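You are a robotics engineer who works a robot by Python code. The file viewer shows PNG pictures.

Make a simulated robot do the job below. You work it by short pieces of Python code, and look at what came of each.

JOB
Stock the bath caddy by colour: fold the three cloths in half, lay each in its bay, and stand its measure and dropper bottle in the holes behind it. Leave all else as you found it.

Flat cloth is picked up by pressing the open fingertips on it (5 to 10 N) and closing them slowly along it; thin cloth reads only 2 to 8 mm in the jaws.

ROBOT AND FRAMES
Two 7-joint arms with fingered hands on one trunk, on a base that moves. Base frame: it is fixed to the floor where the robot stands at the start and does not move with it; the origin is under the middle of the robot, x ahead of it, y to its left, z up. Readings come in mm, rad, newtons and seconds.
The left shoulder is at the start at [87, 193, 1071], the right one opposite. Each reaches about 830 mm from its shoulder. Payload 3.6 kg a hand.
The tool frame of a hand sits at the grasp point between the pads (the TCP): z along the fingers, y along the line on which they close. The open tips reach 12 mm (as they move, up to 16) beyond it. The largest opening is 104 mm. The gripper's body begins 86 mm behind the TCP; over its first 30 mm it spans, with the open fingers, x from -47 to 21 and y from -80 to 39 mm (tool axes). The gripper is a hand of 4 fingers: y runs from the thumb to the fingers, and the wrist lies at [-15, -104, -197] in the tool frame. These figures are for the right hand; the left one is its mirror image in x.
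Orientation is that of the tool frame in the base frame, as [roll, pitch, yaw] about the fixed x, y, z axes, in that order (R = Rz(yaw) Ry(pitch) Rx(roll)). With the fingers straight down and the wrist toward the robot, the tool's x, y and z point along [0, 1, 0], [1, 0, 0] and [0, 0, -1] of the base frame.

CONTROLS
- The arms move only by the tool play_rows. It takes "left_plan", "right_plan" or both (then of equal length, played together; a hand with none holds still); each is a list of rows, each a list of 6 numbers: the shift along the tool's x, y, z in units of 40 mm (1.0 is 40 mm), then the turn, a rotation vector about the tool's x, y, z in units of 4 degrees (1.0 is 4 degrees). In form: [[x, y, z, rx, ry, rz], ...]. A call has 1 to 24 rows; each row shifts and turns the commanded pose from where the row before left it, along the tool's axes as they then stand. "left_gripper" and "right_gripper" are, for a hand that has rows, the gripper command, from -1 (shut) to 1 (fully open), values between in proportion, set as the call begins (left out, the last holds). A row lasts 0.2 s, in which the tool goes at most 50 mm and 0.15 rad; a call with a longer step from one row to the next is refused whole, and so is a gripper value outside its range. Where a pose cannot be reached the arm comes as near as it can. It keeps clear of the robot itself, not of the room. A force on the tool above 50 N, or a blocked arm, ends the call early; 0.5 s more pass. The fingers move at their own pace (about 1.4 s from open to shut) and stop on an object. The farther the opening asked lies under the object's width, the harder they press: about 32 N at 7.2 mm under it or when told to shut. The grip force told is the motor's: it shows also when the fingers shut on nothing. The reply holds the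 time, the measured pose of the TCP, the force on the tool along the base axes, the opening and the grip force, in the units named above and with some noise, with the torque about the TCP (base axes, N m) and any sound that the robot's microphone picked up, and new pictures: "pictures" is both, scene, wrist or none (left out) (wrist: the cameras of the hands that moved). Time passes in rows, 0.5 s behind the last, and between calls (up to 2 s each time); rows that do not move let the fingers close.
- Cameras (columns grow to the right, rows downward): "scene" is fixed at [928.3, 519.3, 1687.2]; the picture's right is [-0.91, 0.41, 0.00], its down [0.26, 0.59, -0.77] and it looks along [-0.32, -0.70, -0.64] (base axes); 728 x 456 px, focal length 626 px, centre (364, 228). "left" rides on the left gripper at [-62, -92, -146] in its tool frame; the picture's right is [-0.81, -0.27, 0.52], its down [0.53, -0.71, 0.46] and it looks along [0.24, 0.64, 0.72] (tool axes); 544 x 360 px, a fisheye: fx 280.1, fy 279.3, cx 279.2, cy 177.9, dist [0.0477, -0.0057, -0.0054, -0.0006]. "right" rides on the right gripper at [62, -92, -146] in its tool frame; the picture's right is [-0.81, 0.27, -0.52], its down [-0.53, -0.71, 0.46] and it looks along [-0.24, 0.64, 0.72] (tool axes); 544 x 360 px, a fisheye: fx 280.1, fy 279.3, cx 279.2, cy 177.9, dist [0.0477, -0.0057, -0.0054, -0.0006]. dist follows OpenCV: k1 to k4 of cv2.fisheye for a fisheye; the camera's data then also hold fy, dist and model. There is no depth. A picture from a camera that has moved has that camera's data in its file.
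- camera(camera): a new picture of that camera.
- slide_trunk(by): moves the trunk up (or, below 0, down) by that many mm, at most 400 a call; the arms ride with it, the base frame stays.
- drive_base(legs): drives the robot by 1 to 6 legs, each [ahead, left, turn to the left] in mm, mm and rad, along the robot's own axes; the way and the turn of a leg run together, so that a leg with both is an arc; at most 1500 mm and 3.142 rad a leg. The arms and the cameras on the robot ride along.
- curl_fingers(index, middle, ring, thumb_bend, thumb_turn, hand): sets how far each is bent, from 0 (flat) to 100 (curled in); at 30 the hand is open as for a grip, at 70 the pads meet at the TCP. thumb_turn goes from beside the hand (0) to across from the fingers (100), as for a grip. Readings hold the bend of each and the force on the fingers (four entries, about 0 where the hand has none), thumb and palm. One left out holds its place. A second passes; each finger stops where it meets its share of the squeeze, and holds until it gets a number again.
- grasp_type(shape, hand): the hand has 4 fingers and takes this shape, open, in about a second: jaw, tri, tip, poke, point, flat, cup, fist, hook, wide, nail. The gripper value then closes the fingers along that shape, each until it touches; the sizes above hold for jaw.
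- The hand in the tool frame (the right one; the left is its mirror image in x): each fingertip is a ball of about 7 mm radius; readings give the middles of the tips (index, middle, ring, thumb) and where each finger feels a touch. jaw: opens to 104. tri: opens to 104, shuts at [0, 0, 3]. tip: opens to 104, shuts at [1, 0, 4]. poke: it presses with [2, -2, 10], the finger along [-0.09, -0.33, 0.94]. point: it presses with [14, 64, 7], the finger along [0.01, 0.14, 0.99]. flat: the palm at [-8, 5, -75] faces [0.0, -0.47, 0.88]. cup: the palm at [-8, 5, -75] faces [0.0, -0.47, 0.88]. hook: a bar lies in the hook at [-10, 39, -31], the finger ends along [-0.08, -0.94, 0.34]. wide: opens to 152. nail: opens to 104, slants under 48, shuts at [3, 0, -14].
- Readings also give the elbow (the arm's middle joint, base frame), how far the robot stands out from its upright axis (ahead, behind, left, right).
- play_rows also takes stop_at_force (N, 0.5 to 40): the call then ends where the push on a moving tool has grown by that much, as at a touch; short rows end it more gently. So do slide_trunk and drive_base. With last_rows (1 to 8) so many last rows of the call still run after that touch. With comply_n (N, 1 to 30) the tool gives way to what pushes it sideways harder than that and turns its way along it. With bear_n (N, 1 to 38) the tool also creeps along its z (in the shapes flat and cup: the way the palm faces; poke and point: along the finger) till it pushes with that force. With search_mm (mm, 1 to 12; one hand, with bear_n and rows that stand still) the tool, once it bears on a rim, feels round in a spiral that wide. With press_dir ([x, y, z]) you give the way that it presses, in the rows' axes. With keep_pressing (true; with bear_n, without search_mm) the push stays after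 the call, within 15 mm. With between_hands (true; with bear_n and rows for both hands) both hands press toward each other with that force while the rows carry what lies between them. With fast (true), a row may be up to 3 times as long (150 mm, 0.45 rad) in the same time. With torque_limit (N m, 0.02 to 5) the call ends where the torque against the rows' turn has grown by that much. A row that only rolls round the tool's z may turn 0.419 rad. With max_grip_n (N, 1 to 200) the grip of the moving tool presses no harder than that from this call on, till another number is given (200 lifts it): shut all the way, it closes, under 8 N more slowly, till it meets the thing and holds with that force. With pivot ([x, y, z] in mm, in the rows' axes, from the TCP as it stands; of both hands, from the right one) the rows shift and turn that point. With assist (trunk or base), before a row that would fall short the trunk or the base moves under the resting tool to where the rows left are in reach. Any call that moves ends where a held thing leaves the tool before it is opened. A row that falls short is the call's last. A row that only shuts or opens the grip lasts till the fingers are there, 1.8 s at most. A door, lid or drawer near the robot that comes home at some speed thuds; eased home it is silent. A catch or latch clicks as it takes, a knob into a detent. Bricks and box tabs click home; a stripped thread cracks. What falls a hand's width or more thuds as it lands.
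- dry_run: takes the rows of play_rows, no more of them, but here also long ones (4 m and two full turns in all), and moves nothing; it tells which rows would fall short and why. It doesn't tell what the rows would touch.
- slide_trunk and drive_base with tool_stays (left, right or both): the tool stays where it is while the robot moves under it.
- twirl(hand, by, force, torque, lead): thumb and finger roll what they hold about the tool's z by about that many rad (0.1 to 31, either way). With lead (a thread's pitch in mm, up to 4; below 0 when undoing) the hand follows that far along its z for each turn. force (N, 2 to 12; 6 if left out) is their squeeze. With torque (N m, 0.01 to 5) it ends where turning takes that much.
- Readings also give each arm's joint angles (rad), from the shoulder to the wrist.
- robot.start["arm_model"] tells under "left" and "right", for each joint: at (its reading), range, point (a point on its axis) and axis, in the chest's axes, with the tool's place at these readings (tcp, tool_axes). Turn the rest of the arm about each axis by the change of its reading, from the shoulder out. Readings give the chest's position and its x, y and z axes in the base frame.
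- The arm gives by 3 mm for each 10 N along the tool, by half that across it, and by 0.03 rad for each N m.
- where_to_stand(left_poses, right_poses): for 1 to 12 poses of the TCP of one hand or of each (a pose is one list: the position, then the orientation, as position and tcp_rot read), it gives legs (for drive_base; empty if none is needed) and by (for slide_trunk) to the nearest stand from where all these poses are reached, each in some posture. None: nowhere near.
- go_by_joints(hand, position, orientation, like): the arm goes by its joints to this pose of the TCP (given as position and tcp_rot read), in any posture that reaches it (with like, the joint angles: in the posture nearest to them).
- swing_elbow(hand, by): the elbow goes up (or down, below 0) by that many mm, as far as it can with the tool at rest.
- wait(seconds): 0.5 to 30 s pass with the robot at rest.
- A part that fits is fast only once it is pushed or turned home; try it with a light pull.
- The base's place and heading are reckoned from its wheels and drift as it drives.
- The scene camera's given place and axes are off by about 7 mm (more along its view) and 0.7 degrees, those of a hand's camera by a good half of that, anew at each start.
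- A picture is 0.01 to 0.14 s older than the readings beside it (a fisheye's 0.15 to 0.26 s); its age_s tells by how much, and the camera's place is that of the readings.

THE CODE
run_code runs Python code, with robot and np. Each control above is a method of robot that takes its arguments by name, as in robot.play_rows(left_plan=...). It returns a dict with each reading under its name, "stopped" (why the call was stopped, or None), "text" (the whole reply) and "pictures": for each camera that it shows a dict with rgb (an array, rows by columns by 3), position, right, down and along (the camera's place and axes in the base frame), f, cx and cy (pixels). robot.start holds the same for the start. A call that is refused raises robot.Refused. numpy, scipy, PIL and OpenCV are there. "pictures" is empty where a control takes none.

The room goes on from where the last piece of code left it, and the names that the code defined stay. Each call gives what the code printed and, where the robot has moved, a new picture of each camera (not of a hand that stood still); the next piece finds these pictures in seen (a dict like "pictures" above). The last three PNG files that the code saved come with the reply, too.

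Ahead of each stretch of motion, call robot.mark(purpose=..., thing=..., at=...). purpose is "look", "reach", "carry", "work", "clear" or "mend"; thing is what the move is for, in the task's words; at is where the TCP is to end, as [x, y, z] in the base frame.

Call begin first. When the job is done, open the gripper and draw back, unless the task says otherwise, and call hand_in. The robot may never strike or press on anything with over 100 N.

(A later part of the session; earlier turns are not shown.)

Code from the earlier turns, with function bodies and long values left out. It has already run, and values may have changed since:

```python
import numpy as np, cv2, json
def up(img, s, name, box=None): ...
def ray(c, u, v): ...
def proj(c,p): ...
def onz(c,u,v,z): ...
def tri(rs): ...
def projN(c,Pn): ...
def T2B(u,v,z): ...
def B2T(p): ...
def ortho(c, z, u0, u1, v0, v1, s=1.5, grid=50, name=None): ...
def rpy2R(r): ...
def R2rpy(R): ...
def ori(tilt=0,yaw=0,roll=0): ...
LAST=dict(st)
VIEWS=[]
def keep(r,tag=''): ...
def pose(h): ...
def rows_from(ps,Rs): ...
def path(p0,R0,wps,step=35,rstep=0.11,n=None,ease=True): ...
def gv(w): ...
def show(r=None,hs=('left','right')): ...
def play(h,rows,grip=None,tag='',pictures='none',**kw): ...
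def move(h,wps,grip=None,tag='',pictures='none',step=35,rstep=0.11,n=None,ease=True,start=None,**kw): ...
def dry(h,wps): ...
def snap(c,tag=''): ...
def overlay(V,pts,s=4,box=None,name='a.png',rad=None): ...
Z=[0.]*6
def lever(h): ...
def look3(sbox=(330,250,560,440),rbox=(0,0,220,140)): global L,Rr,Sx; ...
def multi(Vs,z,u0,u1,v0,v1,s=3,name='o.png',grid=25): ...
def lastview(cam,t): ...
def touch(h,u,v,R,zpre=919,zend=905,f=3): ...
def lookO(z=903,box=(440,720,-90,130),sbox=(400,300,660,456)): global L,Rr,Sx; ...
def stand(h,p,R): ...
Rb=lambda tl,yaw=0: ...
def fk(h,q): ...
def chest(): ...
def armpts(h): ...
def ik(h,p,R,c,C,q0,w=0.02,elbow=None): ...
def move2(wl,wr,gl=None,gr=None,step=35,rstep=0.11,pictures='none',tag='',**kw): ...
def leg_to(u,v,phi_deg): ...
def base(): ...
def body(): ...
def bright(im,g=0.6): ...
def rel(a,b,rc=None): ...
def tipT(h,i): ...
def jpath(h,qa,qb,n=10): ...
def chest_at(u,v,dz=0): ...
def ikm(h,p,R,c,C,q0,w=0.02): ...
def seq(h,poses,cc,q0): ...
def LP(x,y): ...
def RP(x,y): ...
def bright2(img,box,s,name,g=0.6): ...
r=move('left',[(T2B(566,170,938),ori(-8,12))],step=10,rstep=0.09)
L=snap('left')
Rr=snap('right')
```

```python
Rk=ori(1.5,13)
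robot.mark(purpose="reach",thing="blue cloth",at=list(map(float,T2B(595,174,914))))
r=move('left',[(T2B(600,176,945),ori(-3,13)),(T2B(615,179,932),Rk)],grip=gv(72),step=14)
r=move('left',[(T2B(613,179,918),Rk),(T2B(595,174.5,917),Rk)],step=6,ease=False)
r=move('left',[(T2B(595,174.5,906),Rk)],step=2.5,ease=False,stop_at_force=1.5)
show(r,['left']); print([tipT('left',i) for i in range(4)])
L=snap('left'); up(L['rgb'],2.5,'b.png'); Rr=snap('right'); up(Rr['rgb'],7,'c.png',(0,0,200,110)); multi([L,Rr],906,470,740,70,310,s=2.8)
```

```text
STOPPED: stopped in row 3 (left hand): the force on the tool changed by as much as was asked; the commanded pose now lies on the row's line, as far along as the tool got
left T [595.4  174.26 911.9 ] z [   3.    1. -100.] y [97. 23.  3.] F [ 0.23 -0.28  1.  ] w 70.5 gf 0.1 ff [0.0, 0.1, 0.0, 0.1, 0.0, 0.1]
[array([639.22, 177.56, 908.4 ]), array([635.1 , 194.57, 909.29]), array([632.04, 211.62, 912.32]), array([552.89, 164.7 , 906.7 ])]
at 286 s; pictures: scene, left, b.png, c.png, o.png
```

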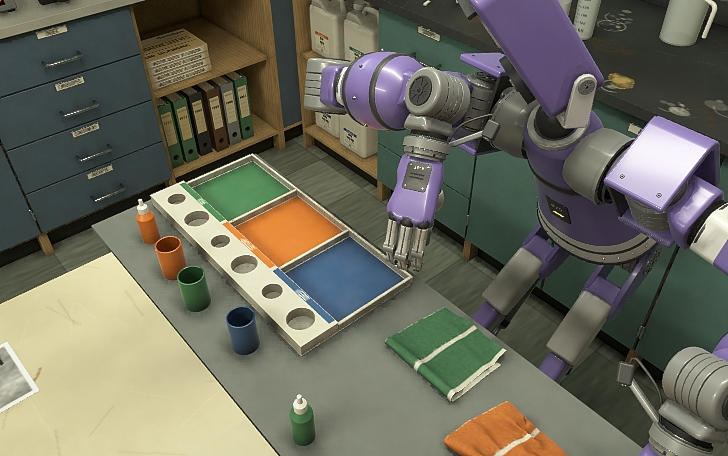

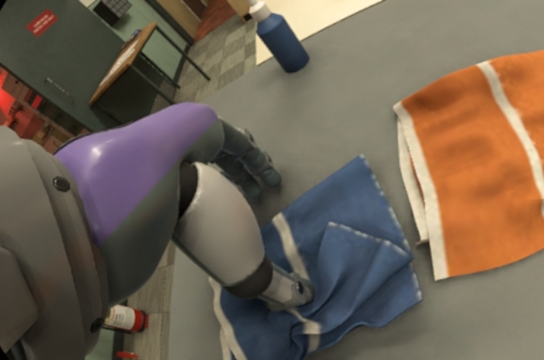

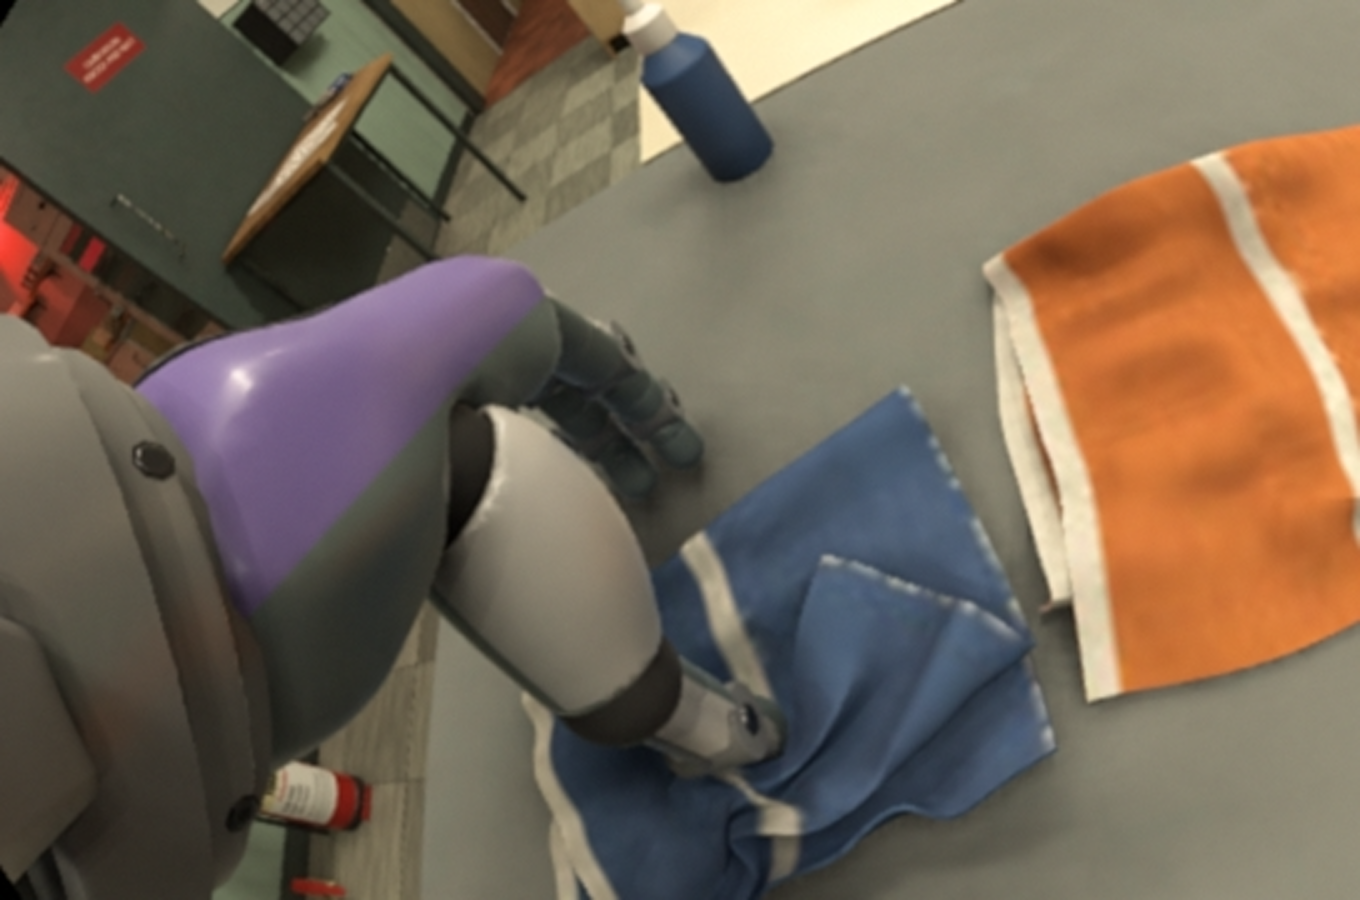

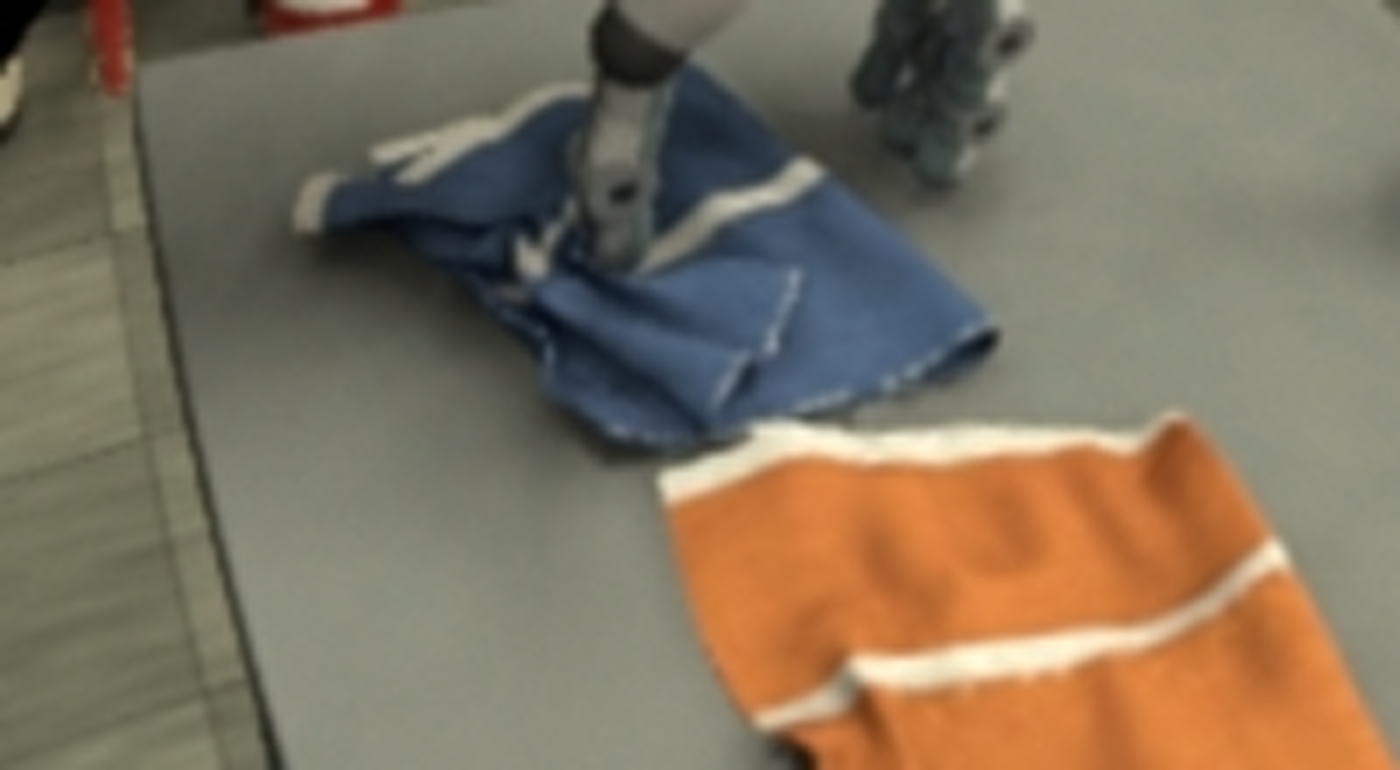

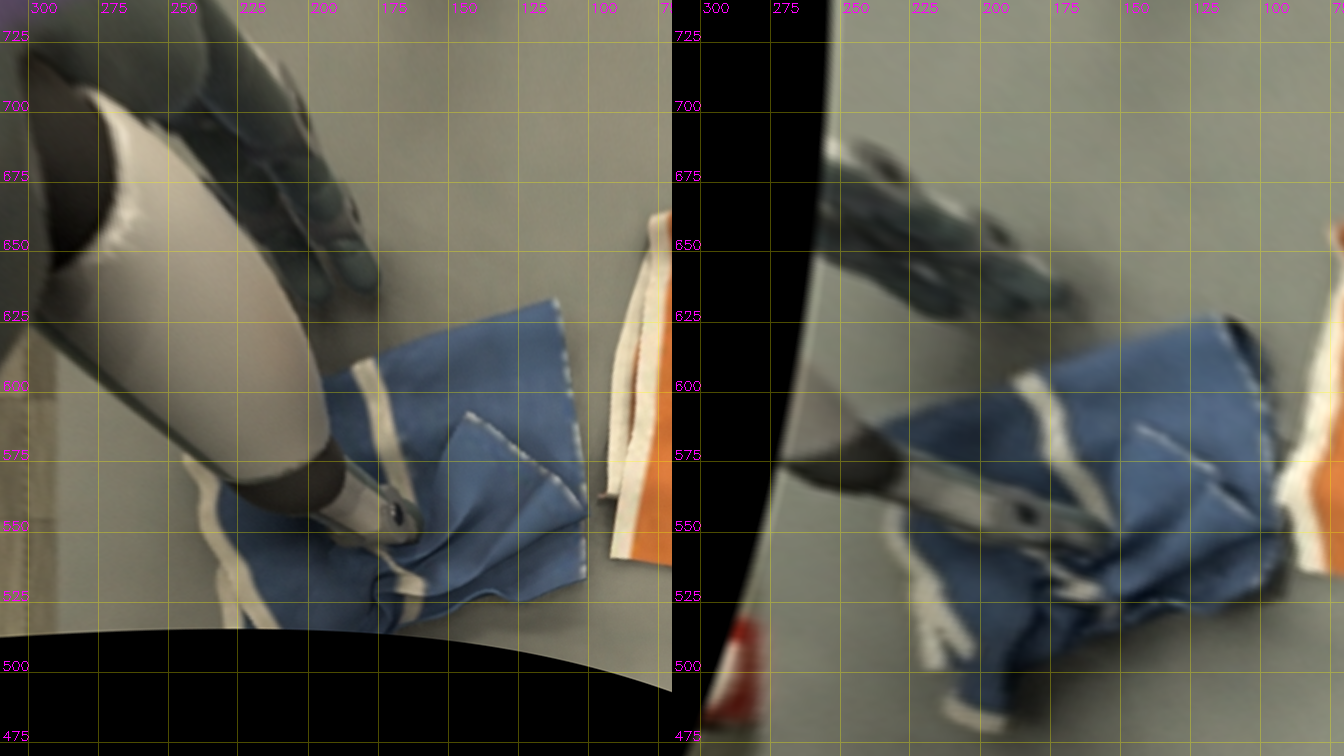

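```python
robot.mark(purpose="work",thing="blue cloth",at=list(map(float,T2B(595,174,912))))
r=play('left',[Z]*4,grip=gv(30),max_grip_n=6); show(r,['left']); print(lever('left'),LAST['left_fingertips'])
acc=[snap('left')['rgb'].astype(float) for _ in range(3)]; L=VIEWS[-1]; bright2(np.mean(acc,0).astype(np.uint8),(190,120,440,360),5,'b.png',0.7)
Rr=snap('right'); up(Rr['rgb'],9,'c.png',(30,0,190,80))
```

```text
left T [595.55 174.43 911.8 ] z [   3.    1. -100.] y [97. 23.  3.] F [ 0.62 -0.71  1.  ] w 22.0 gf 1.0 ff [0.0, 0.0, 0.0, 0.0, 0.0, 0.0]
Fz 1.0  ru 12.4 rv 6.7 [[-6.5, 15.9, 5.0], [11.2, 16.4, 3.5], [26.8, 11.8, 0.9], [-0.7, -19.7, 3.2]]
at 288 s; pictures: scene, left, b.png, c.png
```

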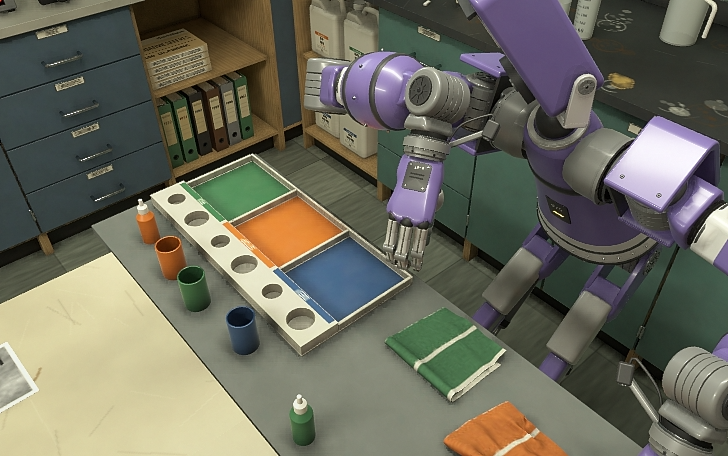

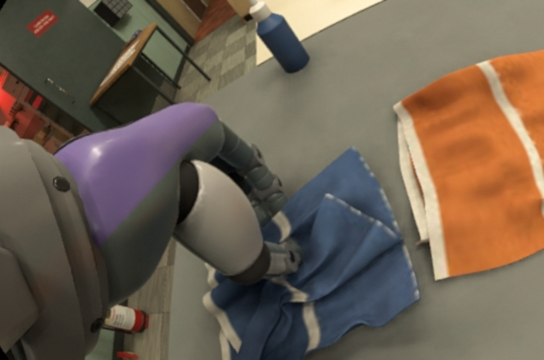

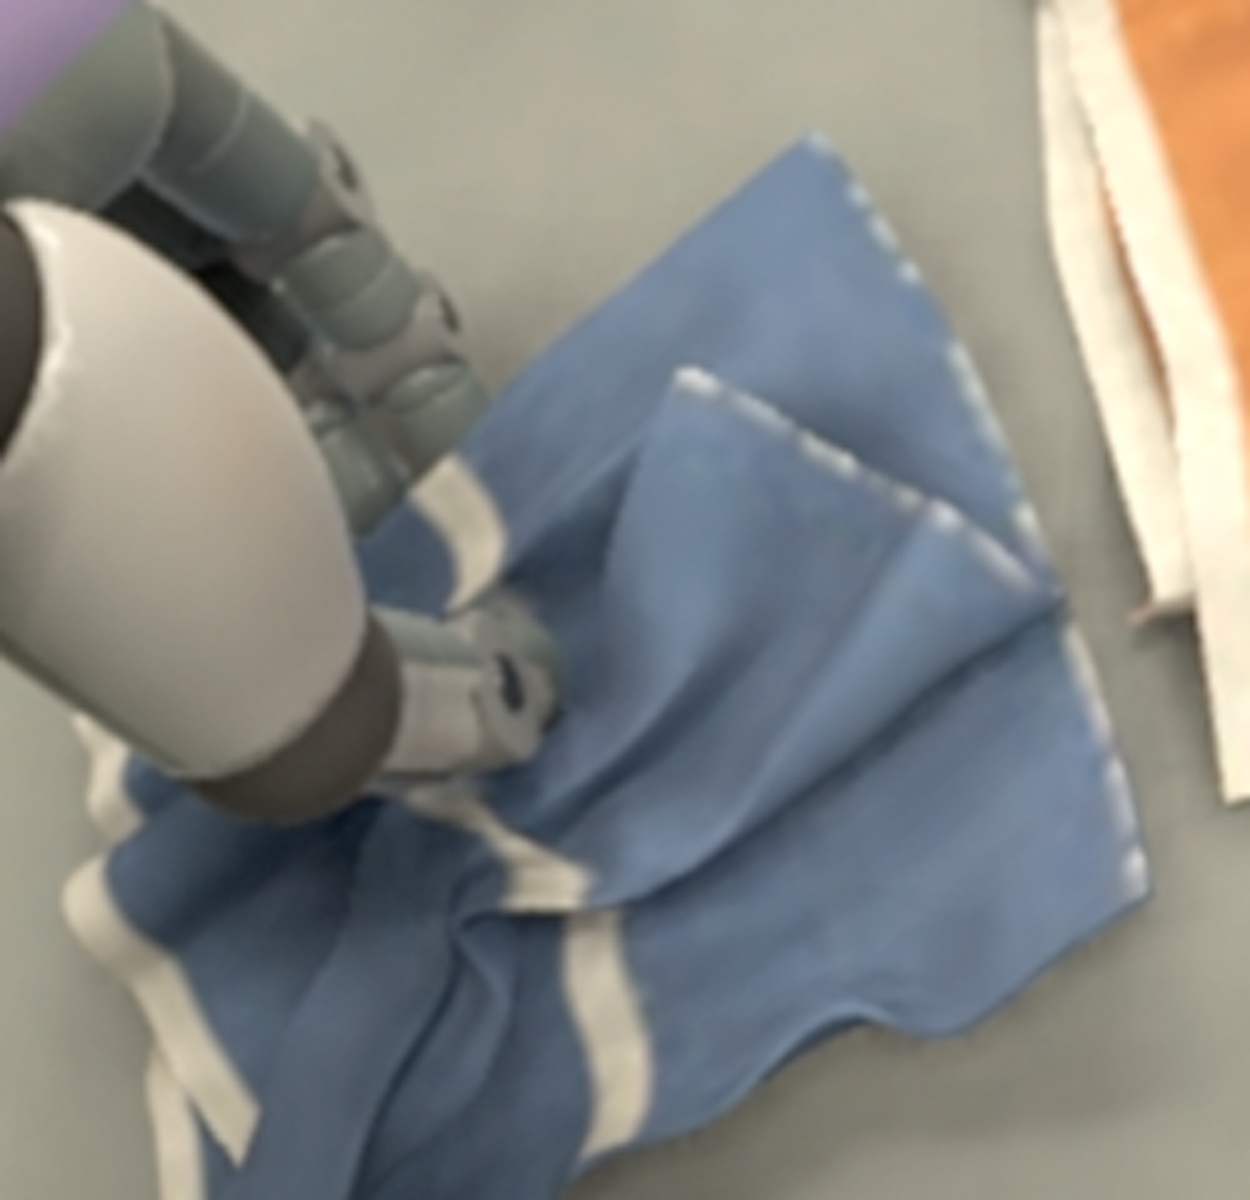

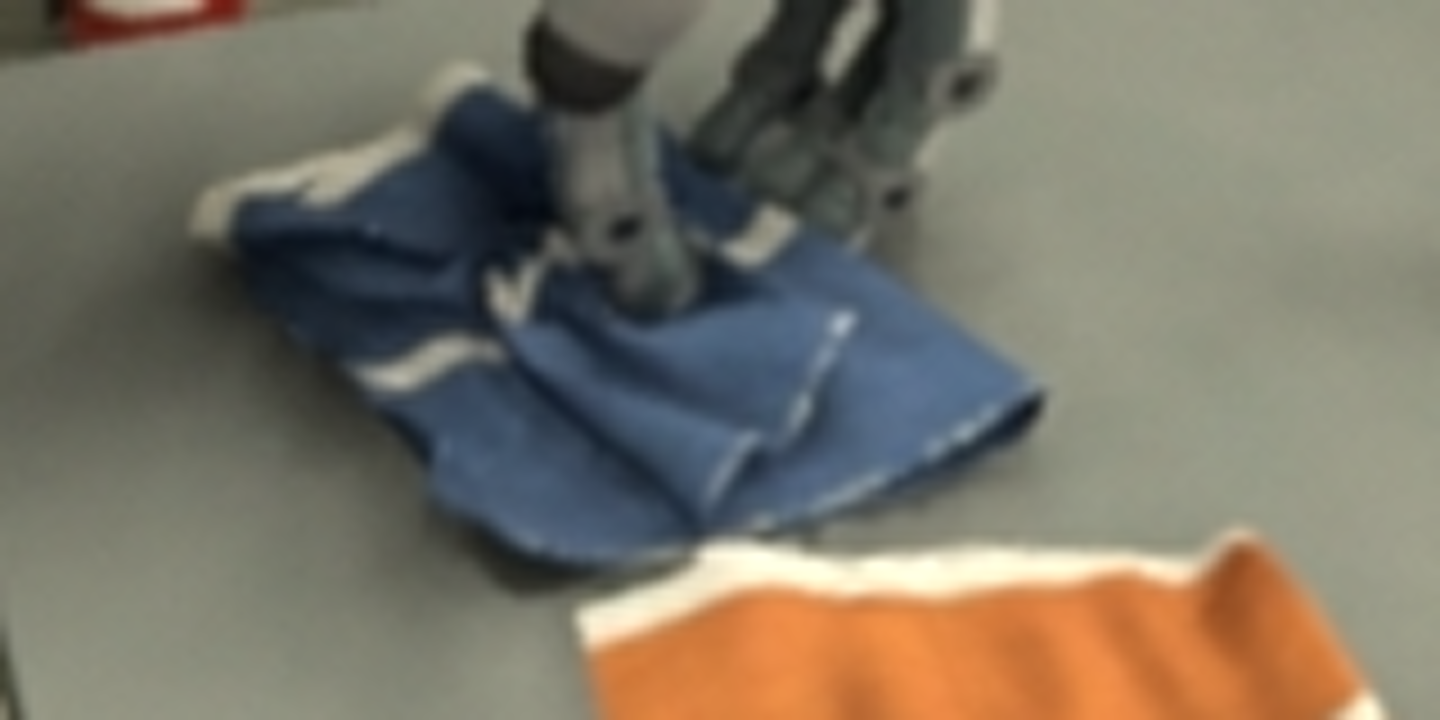

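```python
r=play('left',[Z]*5,grip=-1,max_grip_n=6); show(r,['left']); print(lever('left'),LAST['left_fingertips'])
r=play('left',[Z]*2,grip=-1,max_grip_n=20); show(r,['left']); print(lever('left'),LAST['left_fingertips'])
acc=[snap('left')['rgb'].astype(float) for _ in range(2)]; L=VIEWS[-1]; bright2(np.mean(acc,0).astype(np.uint8),(190,120,440,360),4,'a.png',0.7)
if LAST['left_fingertips'][3][1]<-5:
    robot.mark(purpose="work",thing="blue cloth",at=list(map(float,T2B(570,165,1055))))
    r=move('left',[(T2B(592,174,950),ori(1,13)),(T2B(575,170,1010),ori(0,11)),(T2B(565,165,1055),ori(0,8))],step=20); show(r,['left']); print(LAST['left_fingertips'])
    L=snap('left'); up(L['rgb'],2.5,'b.png'); Rr=snap('right'); up(Rr['rgb'],7,'c.png',(0,0,200,110))
```

```text
left T [595.55 174.43 911.8 ] z [   3.    1. -100.] y [97. 23.  3.] F [ 0.81  0.28 -0.4 ] w 8.4 gf 5.7 ff [0.0, 0.0, 0.0, 0.1, 0.1, 0.0]
Fz -0.4  ru 14.3 rv 47.9 [[-6.5, 7.8, 3.1], [11.0, 7.6, 3.3], [28.1, 3.9, 1.5], [-0.1, -9.4, 1.6]]
left T [595.52 174.33 911.8 ] z [   3.    1. -100.] y [97. 23.  3.] F [-0.96  0.29  0.8 ] w 3.2 gf 20.2 ff [0.0, 0.0, 0.1, 0.0, 0.0, 0.1]
Fz 0.8  ru -32.4 rv 22.7 [[-2.3, 6.8, 4.0], [11.0, 4.0, 2.3], [27.5, 2.1, -0.2], [-0.5, -7.4, 0.1]]
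left T [ 562.18  165.38 1055.7 ] z [  -0.    0. -100.] y [99. 13. -0.] F [-0.12 -0.07 -0.3 ] w 0.0 gf 19.7 ff [0.0, 0.1, 0.0, 0.0, 0.0, 0.1]
[[-12.7, 6.3, 4.8], [11.5, -1.8, 2.1], [27.9, 0.4, 0.3], [-3.9, -4.8, 1.6]]
at 294 s; pictures: scene, left, a.png, b.png, c.png
```

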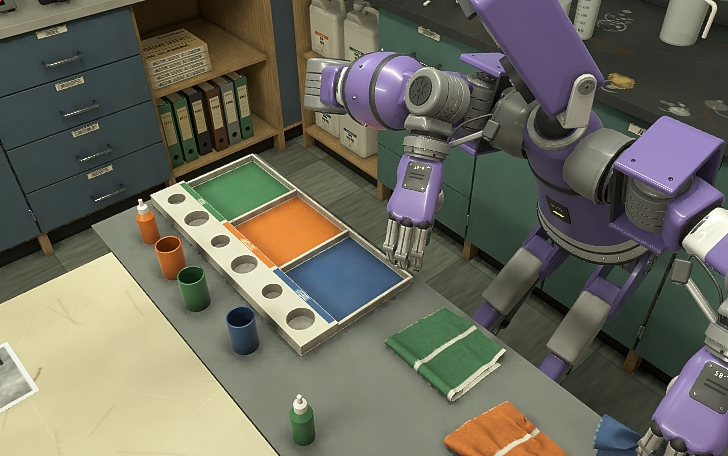

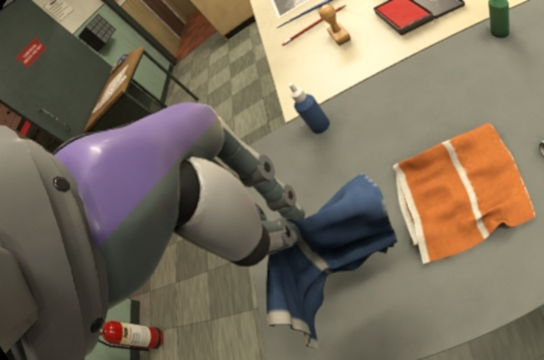

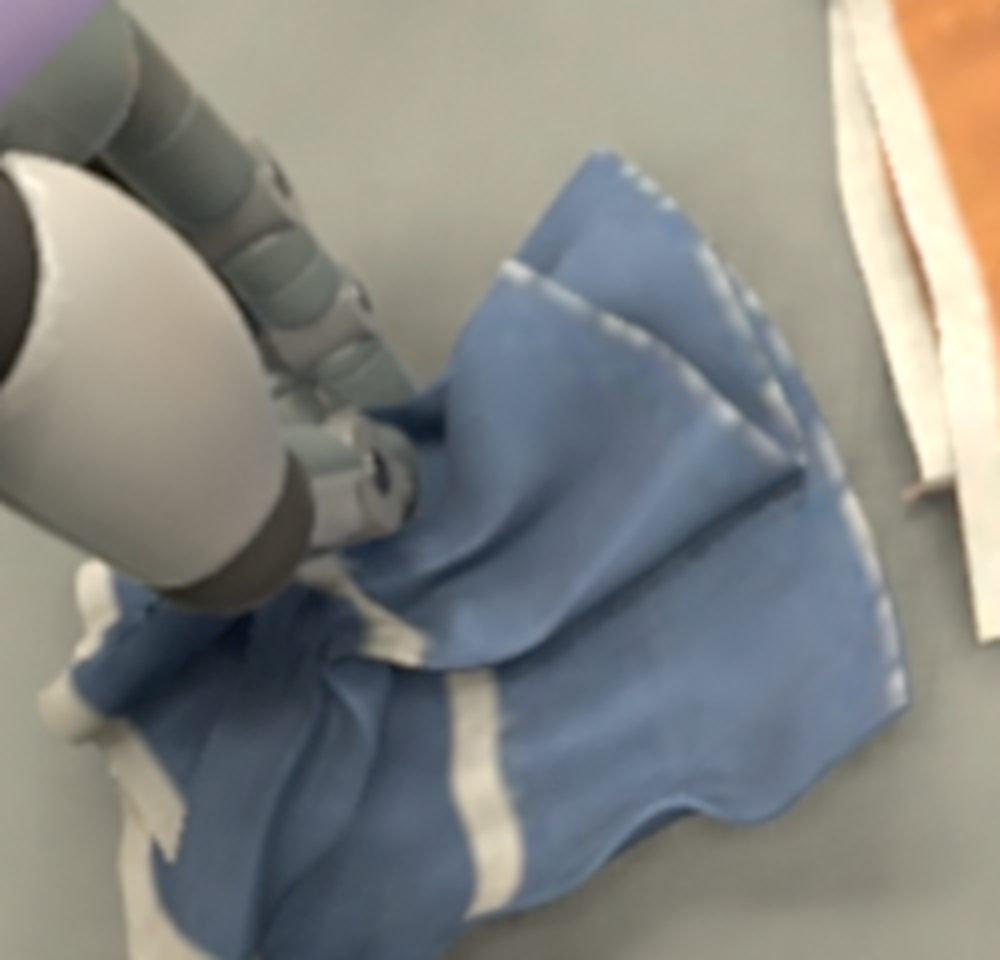

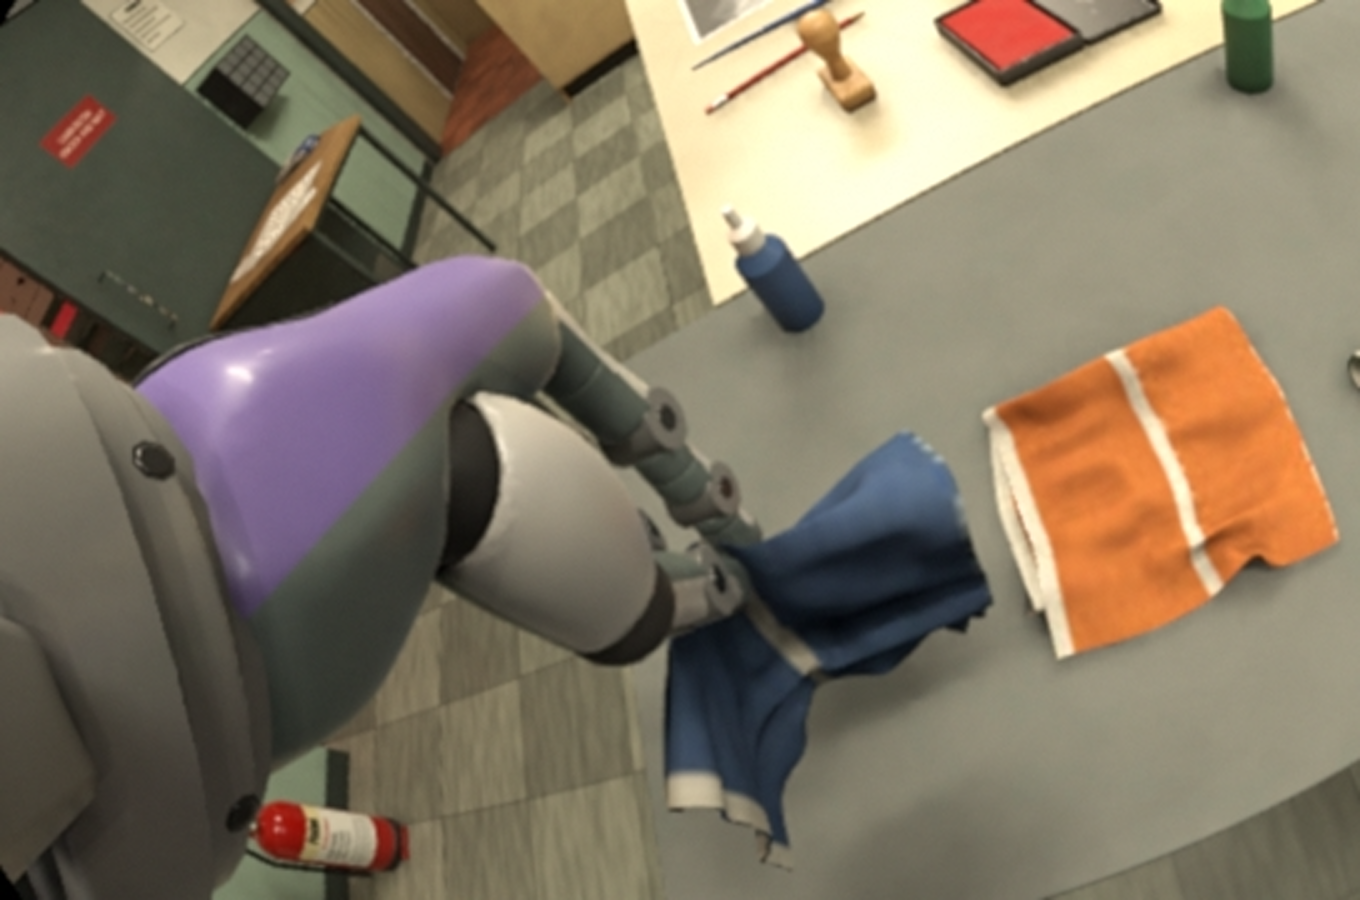

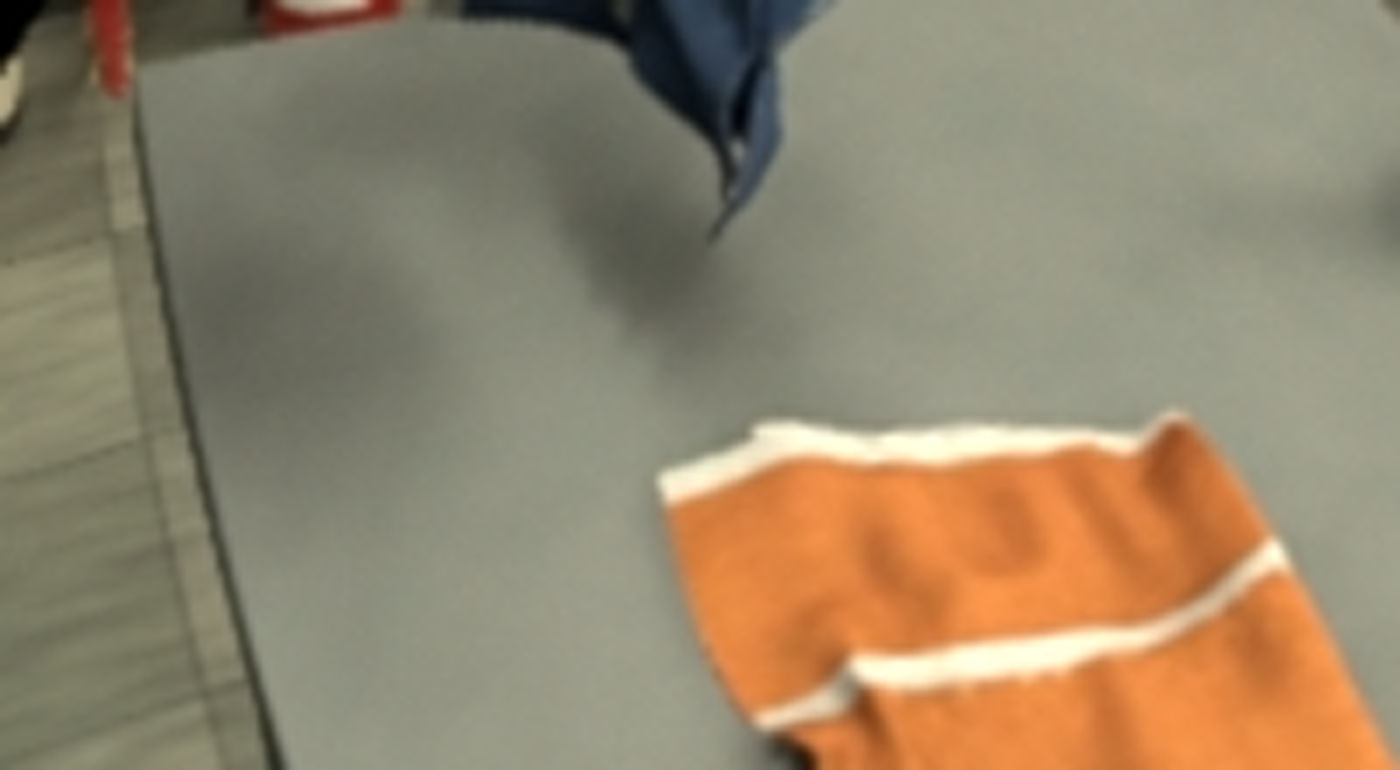

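```python
wl=[(T2B(565,60,1088),ori(0,4)),(T2B(560,-200,1090),ori(0,0)),(T2B(535,-378,1075),ori(0,-5))]
wr=[(T2B(540,-400,1065),ori(0,30)),(T2B(545,-665,1060),ori(0,35))]
print(dry('left',wl).split('\n')[0]); 
pl,pr=pose('left'),pose('right')
a=path(*pl,wl,30,0.11); n=len(a); b=path(*pr,wr,30,0.11,n=n); print(n,len(b))
print(robot.dry_run(left_plan=a[:24],right_plan=b[:24])['text'][:400])
```

```text
left hand would fall short: row 2, 3 (row 2: the arm would meet the other arm; short by 26.0 mm and 0.0 rad; the last pose is in reach with the trunk moved by 200.0 mm; with assist the robot looks for a place from which the rows are in reach)
21 21
every row is in reach
left fingertips at the last pose, as now bent (base frame): [[631.0, -219.0, 1073.0], [619.0, -196.0, 1076.0], [617.0, -181.0, 1078.0], [619.0, -213.0, 1076.0]]
right fingertips at the last pose, as now bent (base frame): [[724.0, -457.0, 1056.0], [737.0, -467.0, 1056.0], [750.0, -478.0, 1060.0], [694.0, -503.0, 1057.0]]
at 294 s; pictures: scene
```

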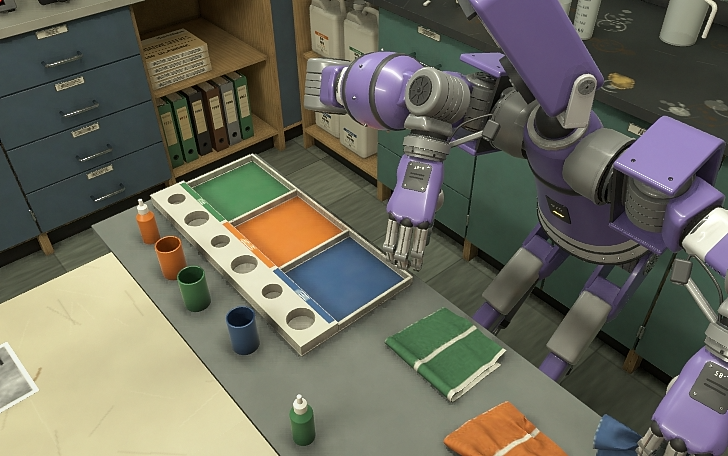

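```python
robot.mark(purpose="carry",thing="blue cloth",at=list(map(float,T2B(535,-378,1075))))
r=keep(robot.play_rows(left_plan=a,right_plan=b)); show(r); print(LAST['left_fingertips'],LAST['left_joint angles'])
L=snap('left'); Rr=snap('right'); Sx=snap('scene')
up(L['rgb'],2.5,'a.png'); up(Rr['rgb'],2.5,'b.png'); up(Sx['rgb'],5,'c.png',(230,150,500,370))
```

```text
left T [ 538.65 -376.27 1078.7 ] z [  -0.   -1. -100.] y [100.  -9.  -0.] F [ 0.11  0.38 -0.3 ] w 0.0 gf 20.0 ff [0.0, 0.1, 0.0, 0.0, 0.1, 0.0]
right T [ 544.68 -667.22 1060.4 ] z [  -0.    0. -100.] y [82. 57.  0.] F [-0.25 -0.13 -0.1 ] w 40.7 gf 0.1 ff [0.0, 0.0, 0.0, 0.0, 0.1, 0.0]
[[-12.7, 6.3, 4.8], [11.3, -0.6, 1.6], [27.9, 0.4, 0.3], [-2.8, -5.2, 2.2]] [2.585, 0.105, -1.339, 1.663, 1.361, -1.747, 1.459]
at 299 s; pictures: scene, right, left, a.png, b.png, c.png
```

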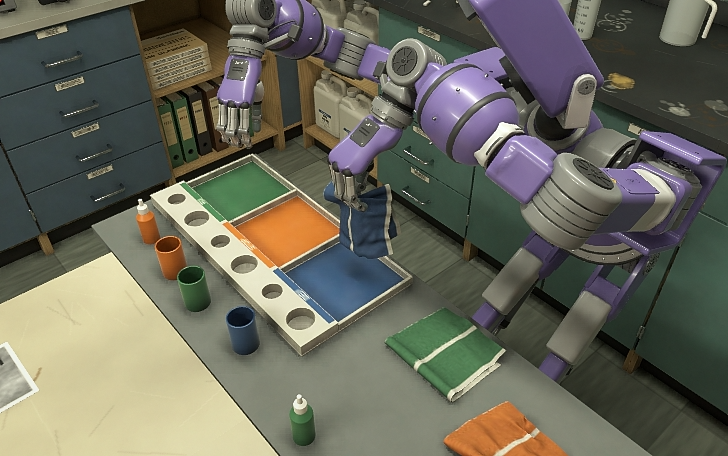

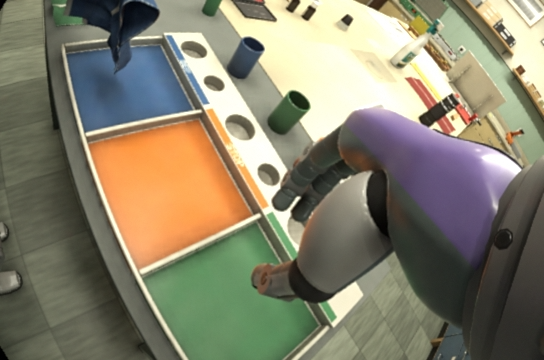

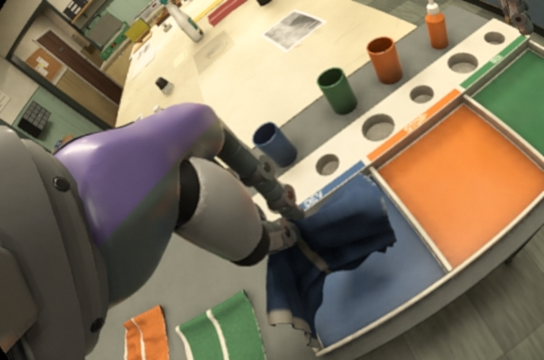

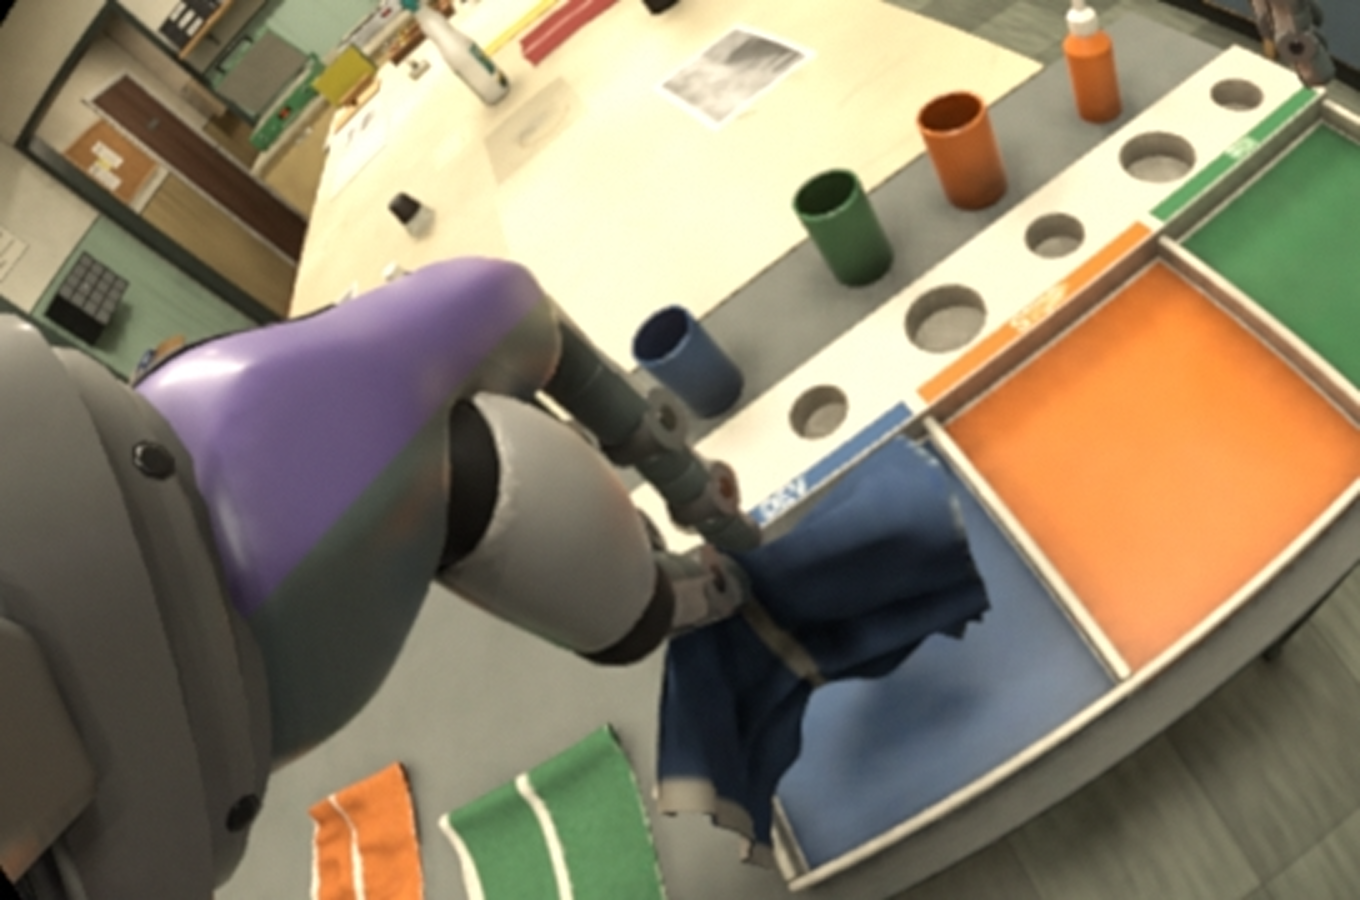

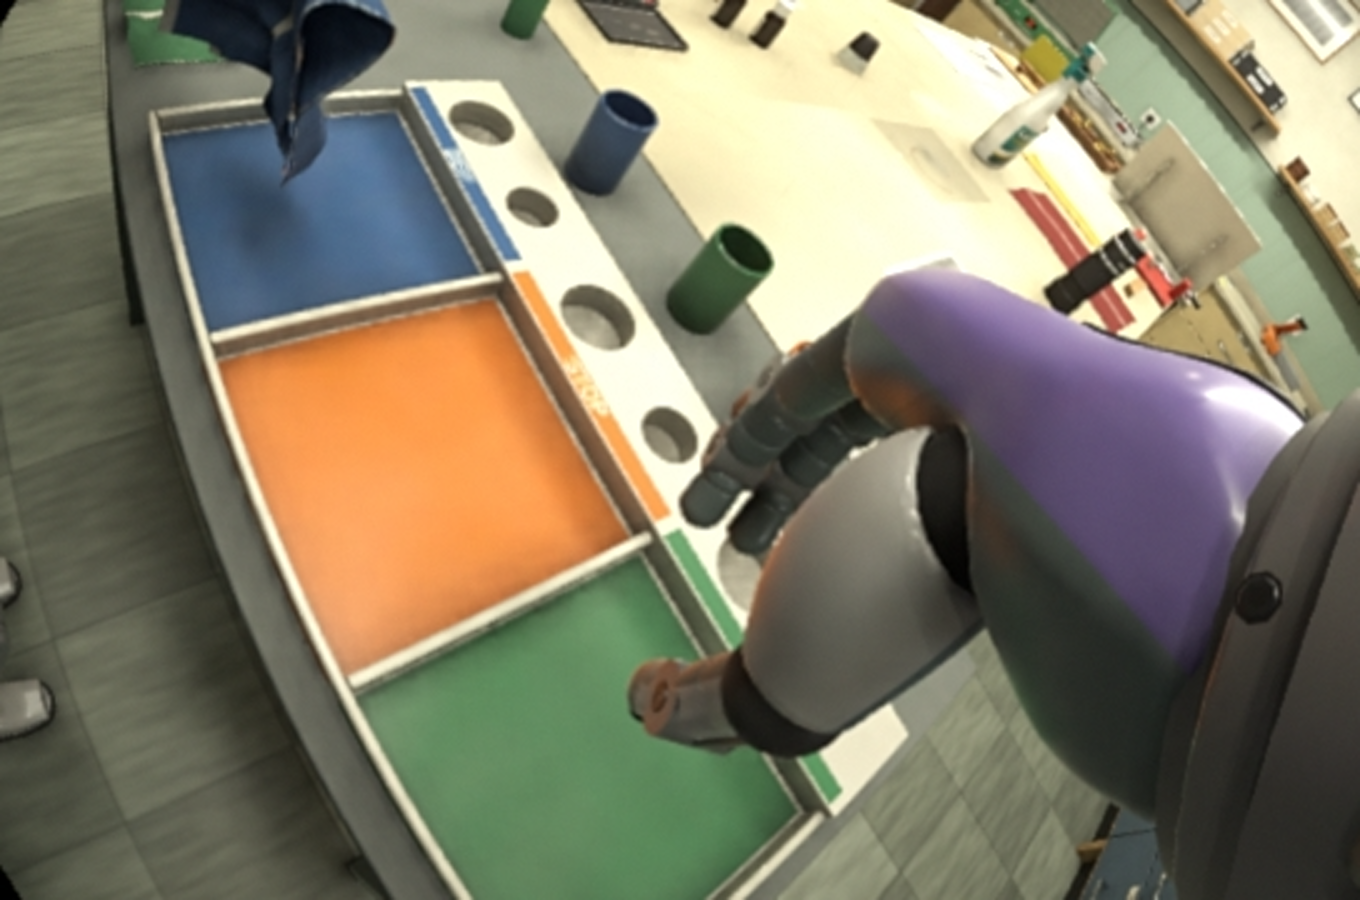

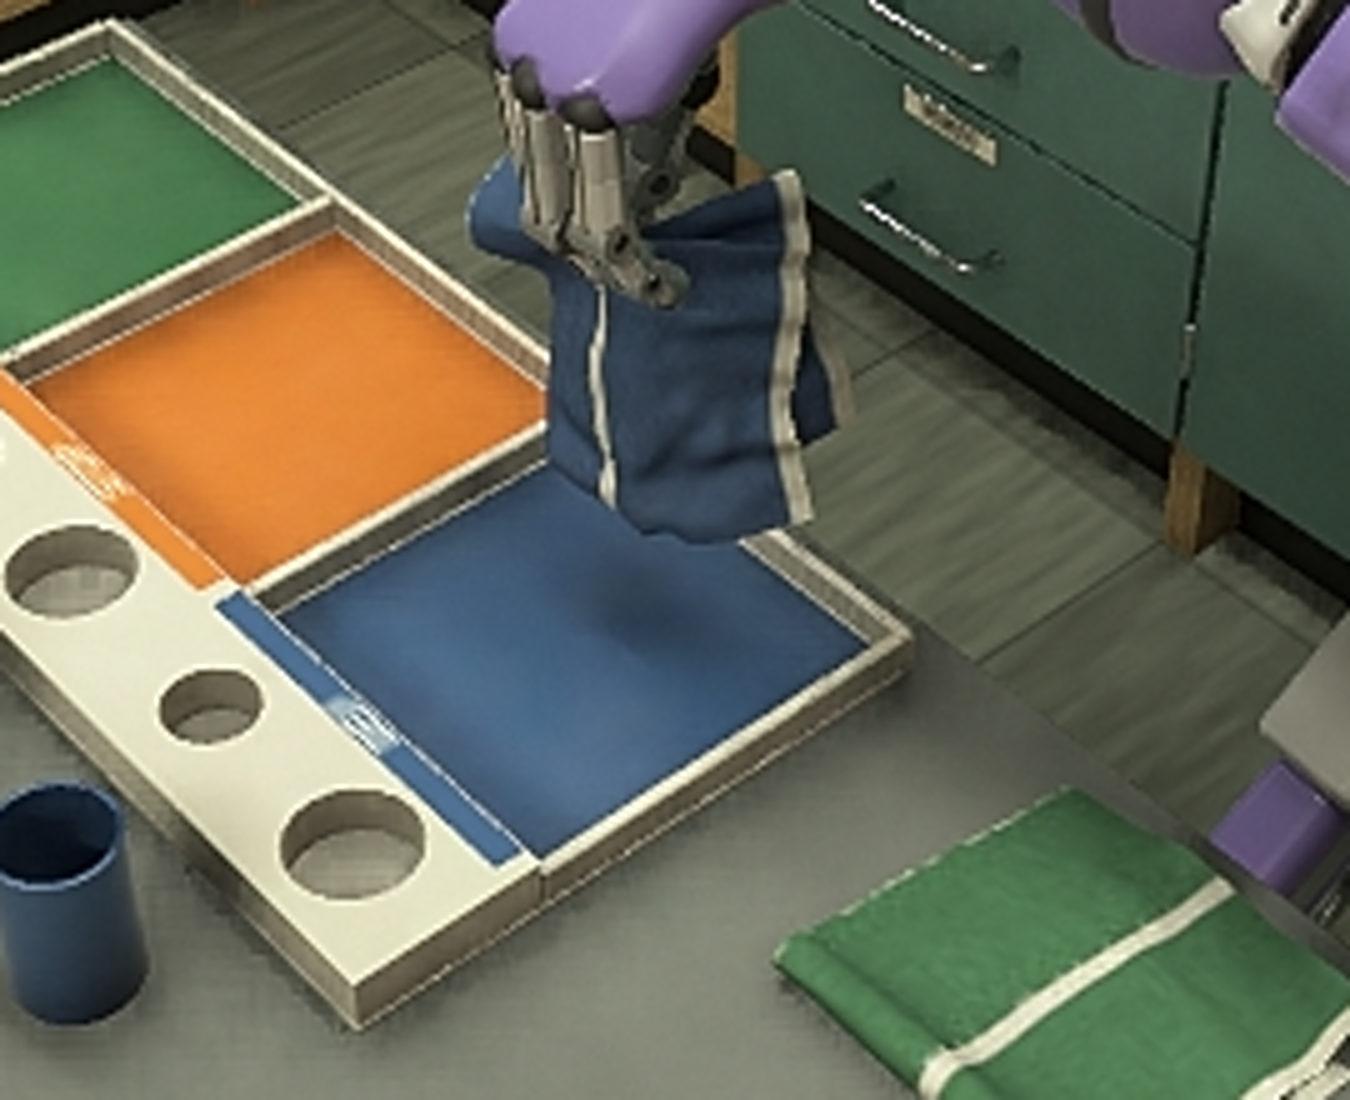

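```python
multi([L,Rr,Sx],922,440,820,-820,-270,s=1.15)
S=lambda x,y: ray(Sx,230+x/5,150+y/5); Lq=lambda x,y: ray(L,x/2.5,y/2.5); Rq=lambda x,y: ray(Rr,x/2.5,y/2.5)
for nm,o in {'wall near L':[Lq(792,885),Rq(152,112)],'div BO near':[Lq(1125,675),Rq(213,338)],'div BO far':[Lq(927,418),Rq(497,277)],'div OG far':[Lq(1163,238),Rq(648,538)],
  'blue small':[Lq(818,411),Rq(532,207)],'or big':[Lq(946,318),Rq(598,317)],'or small':[Lq(1054,235),Rq(669,434)]}.items():
    p,e=tri(o); print(nm,B2T(p),e)
for nm,px in {'wall near L':(912,633),'div BO near':(330,200),'div BO far':(250,590),'blue small':(211,706),'or big':(72,571),'blue big':(352,843)}.items():
    print(nm,[B2T(onz(Sx,230+px[0]/5,150+px[1]/5,z)) for z in (921,926)])
up(L['rgb'],7,'a.png',(240,160,420,360)); up(Rr['rgb'],10,'b.png',(50,0,180,90))
```

```text
wall near L [ 473.7  -298.36  916.91] [3.5, 3.5]
div BO near [ 478.42 -466.37  914.08] [2.2, 2.2]
div BO far [ 636.16 -466.74  918.47] [2.8, 2.8]
div OG far [ 638.93 -635.3   915.1 ] [0.7, 0.7]
blue small [ 677.73 -423.53  925.59] [1.9, 1.9]
or big [ 678.36 -510.09  924.42] [1.0, 1.0]
or small [ 679.76 -590.12  923.59] [0.9, 0.9]
wall near L [array([ 462.65, -302.44,  921.  ]), array([ 466.41, -298.95,  926.  ])]
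div BO near [array([ 466.06, -640.  ,  921.  ]), array([ 469.79, -634.3 ,  926.  ])]
div BO far [array([ 624.35, -471.28,  921.  ]), array([ 627.05, -466.69,  926.  ])]
blue small [array([ 667.24, -433.1 ,  921.  ]), array([ 669.66, -428.76,  926.  ])]
or big [array([ 666.58, -520.83,  921.  ]), array([ 669.  , -515.91,  926.  ])]
blue big [array([ 667.88, -351.95,  921.  ]), array([ 670.29, -348.13,  926.  ])]
at 299 s; pictures: o.png, a.png, b.png
```

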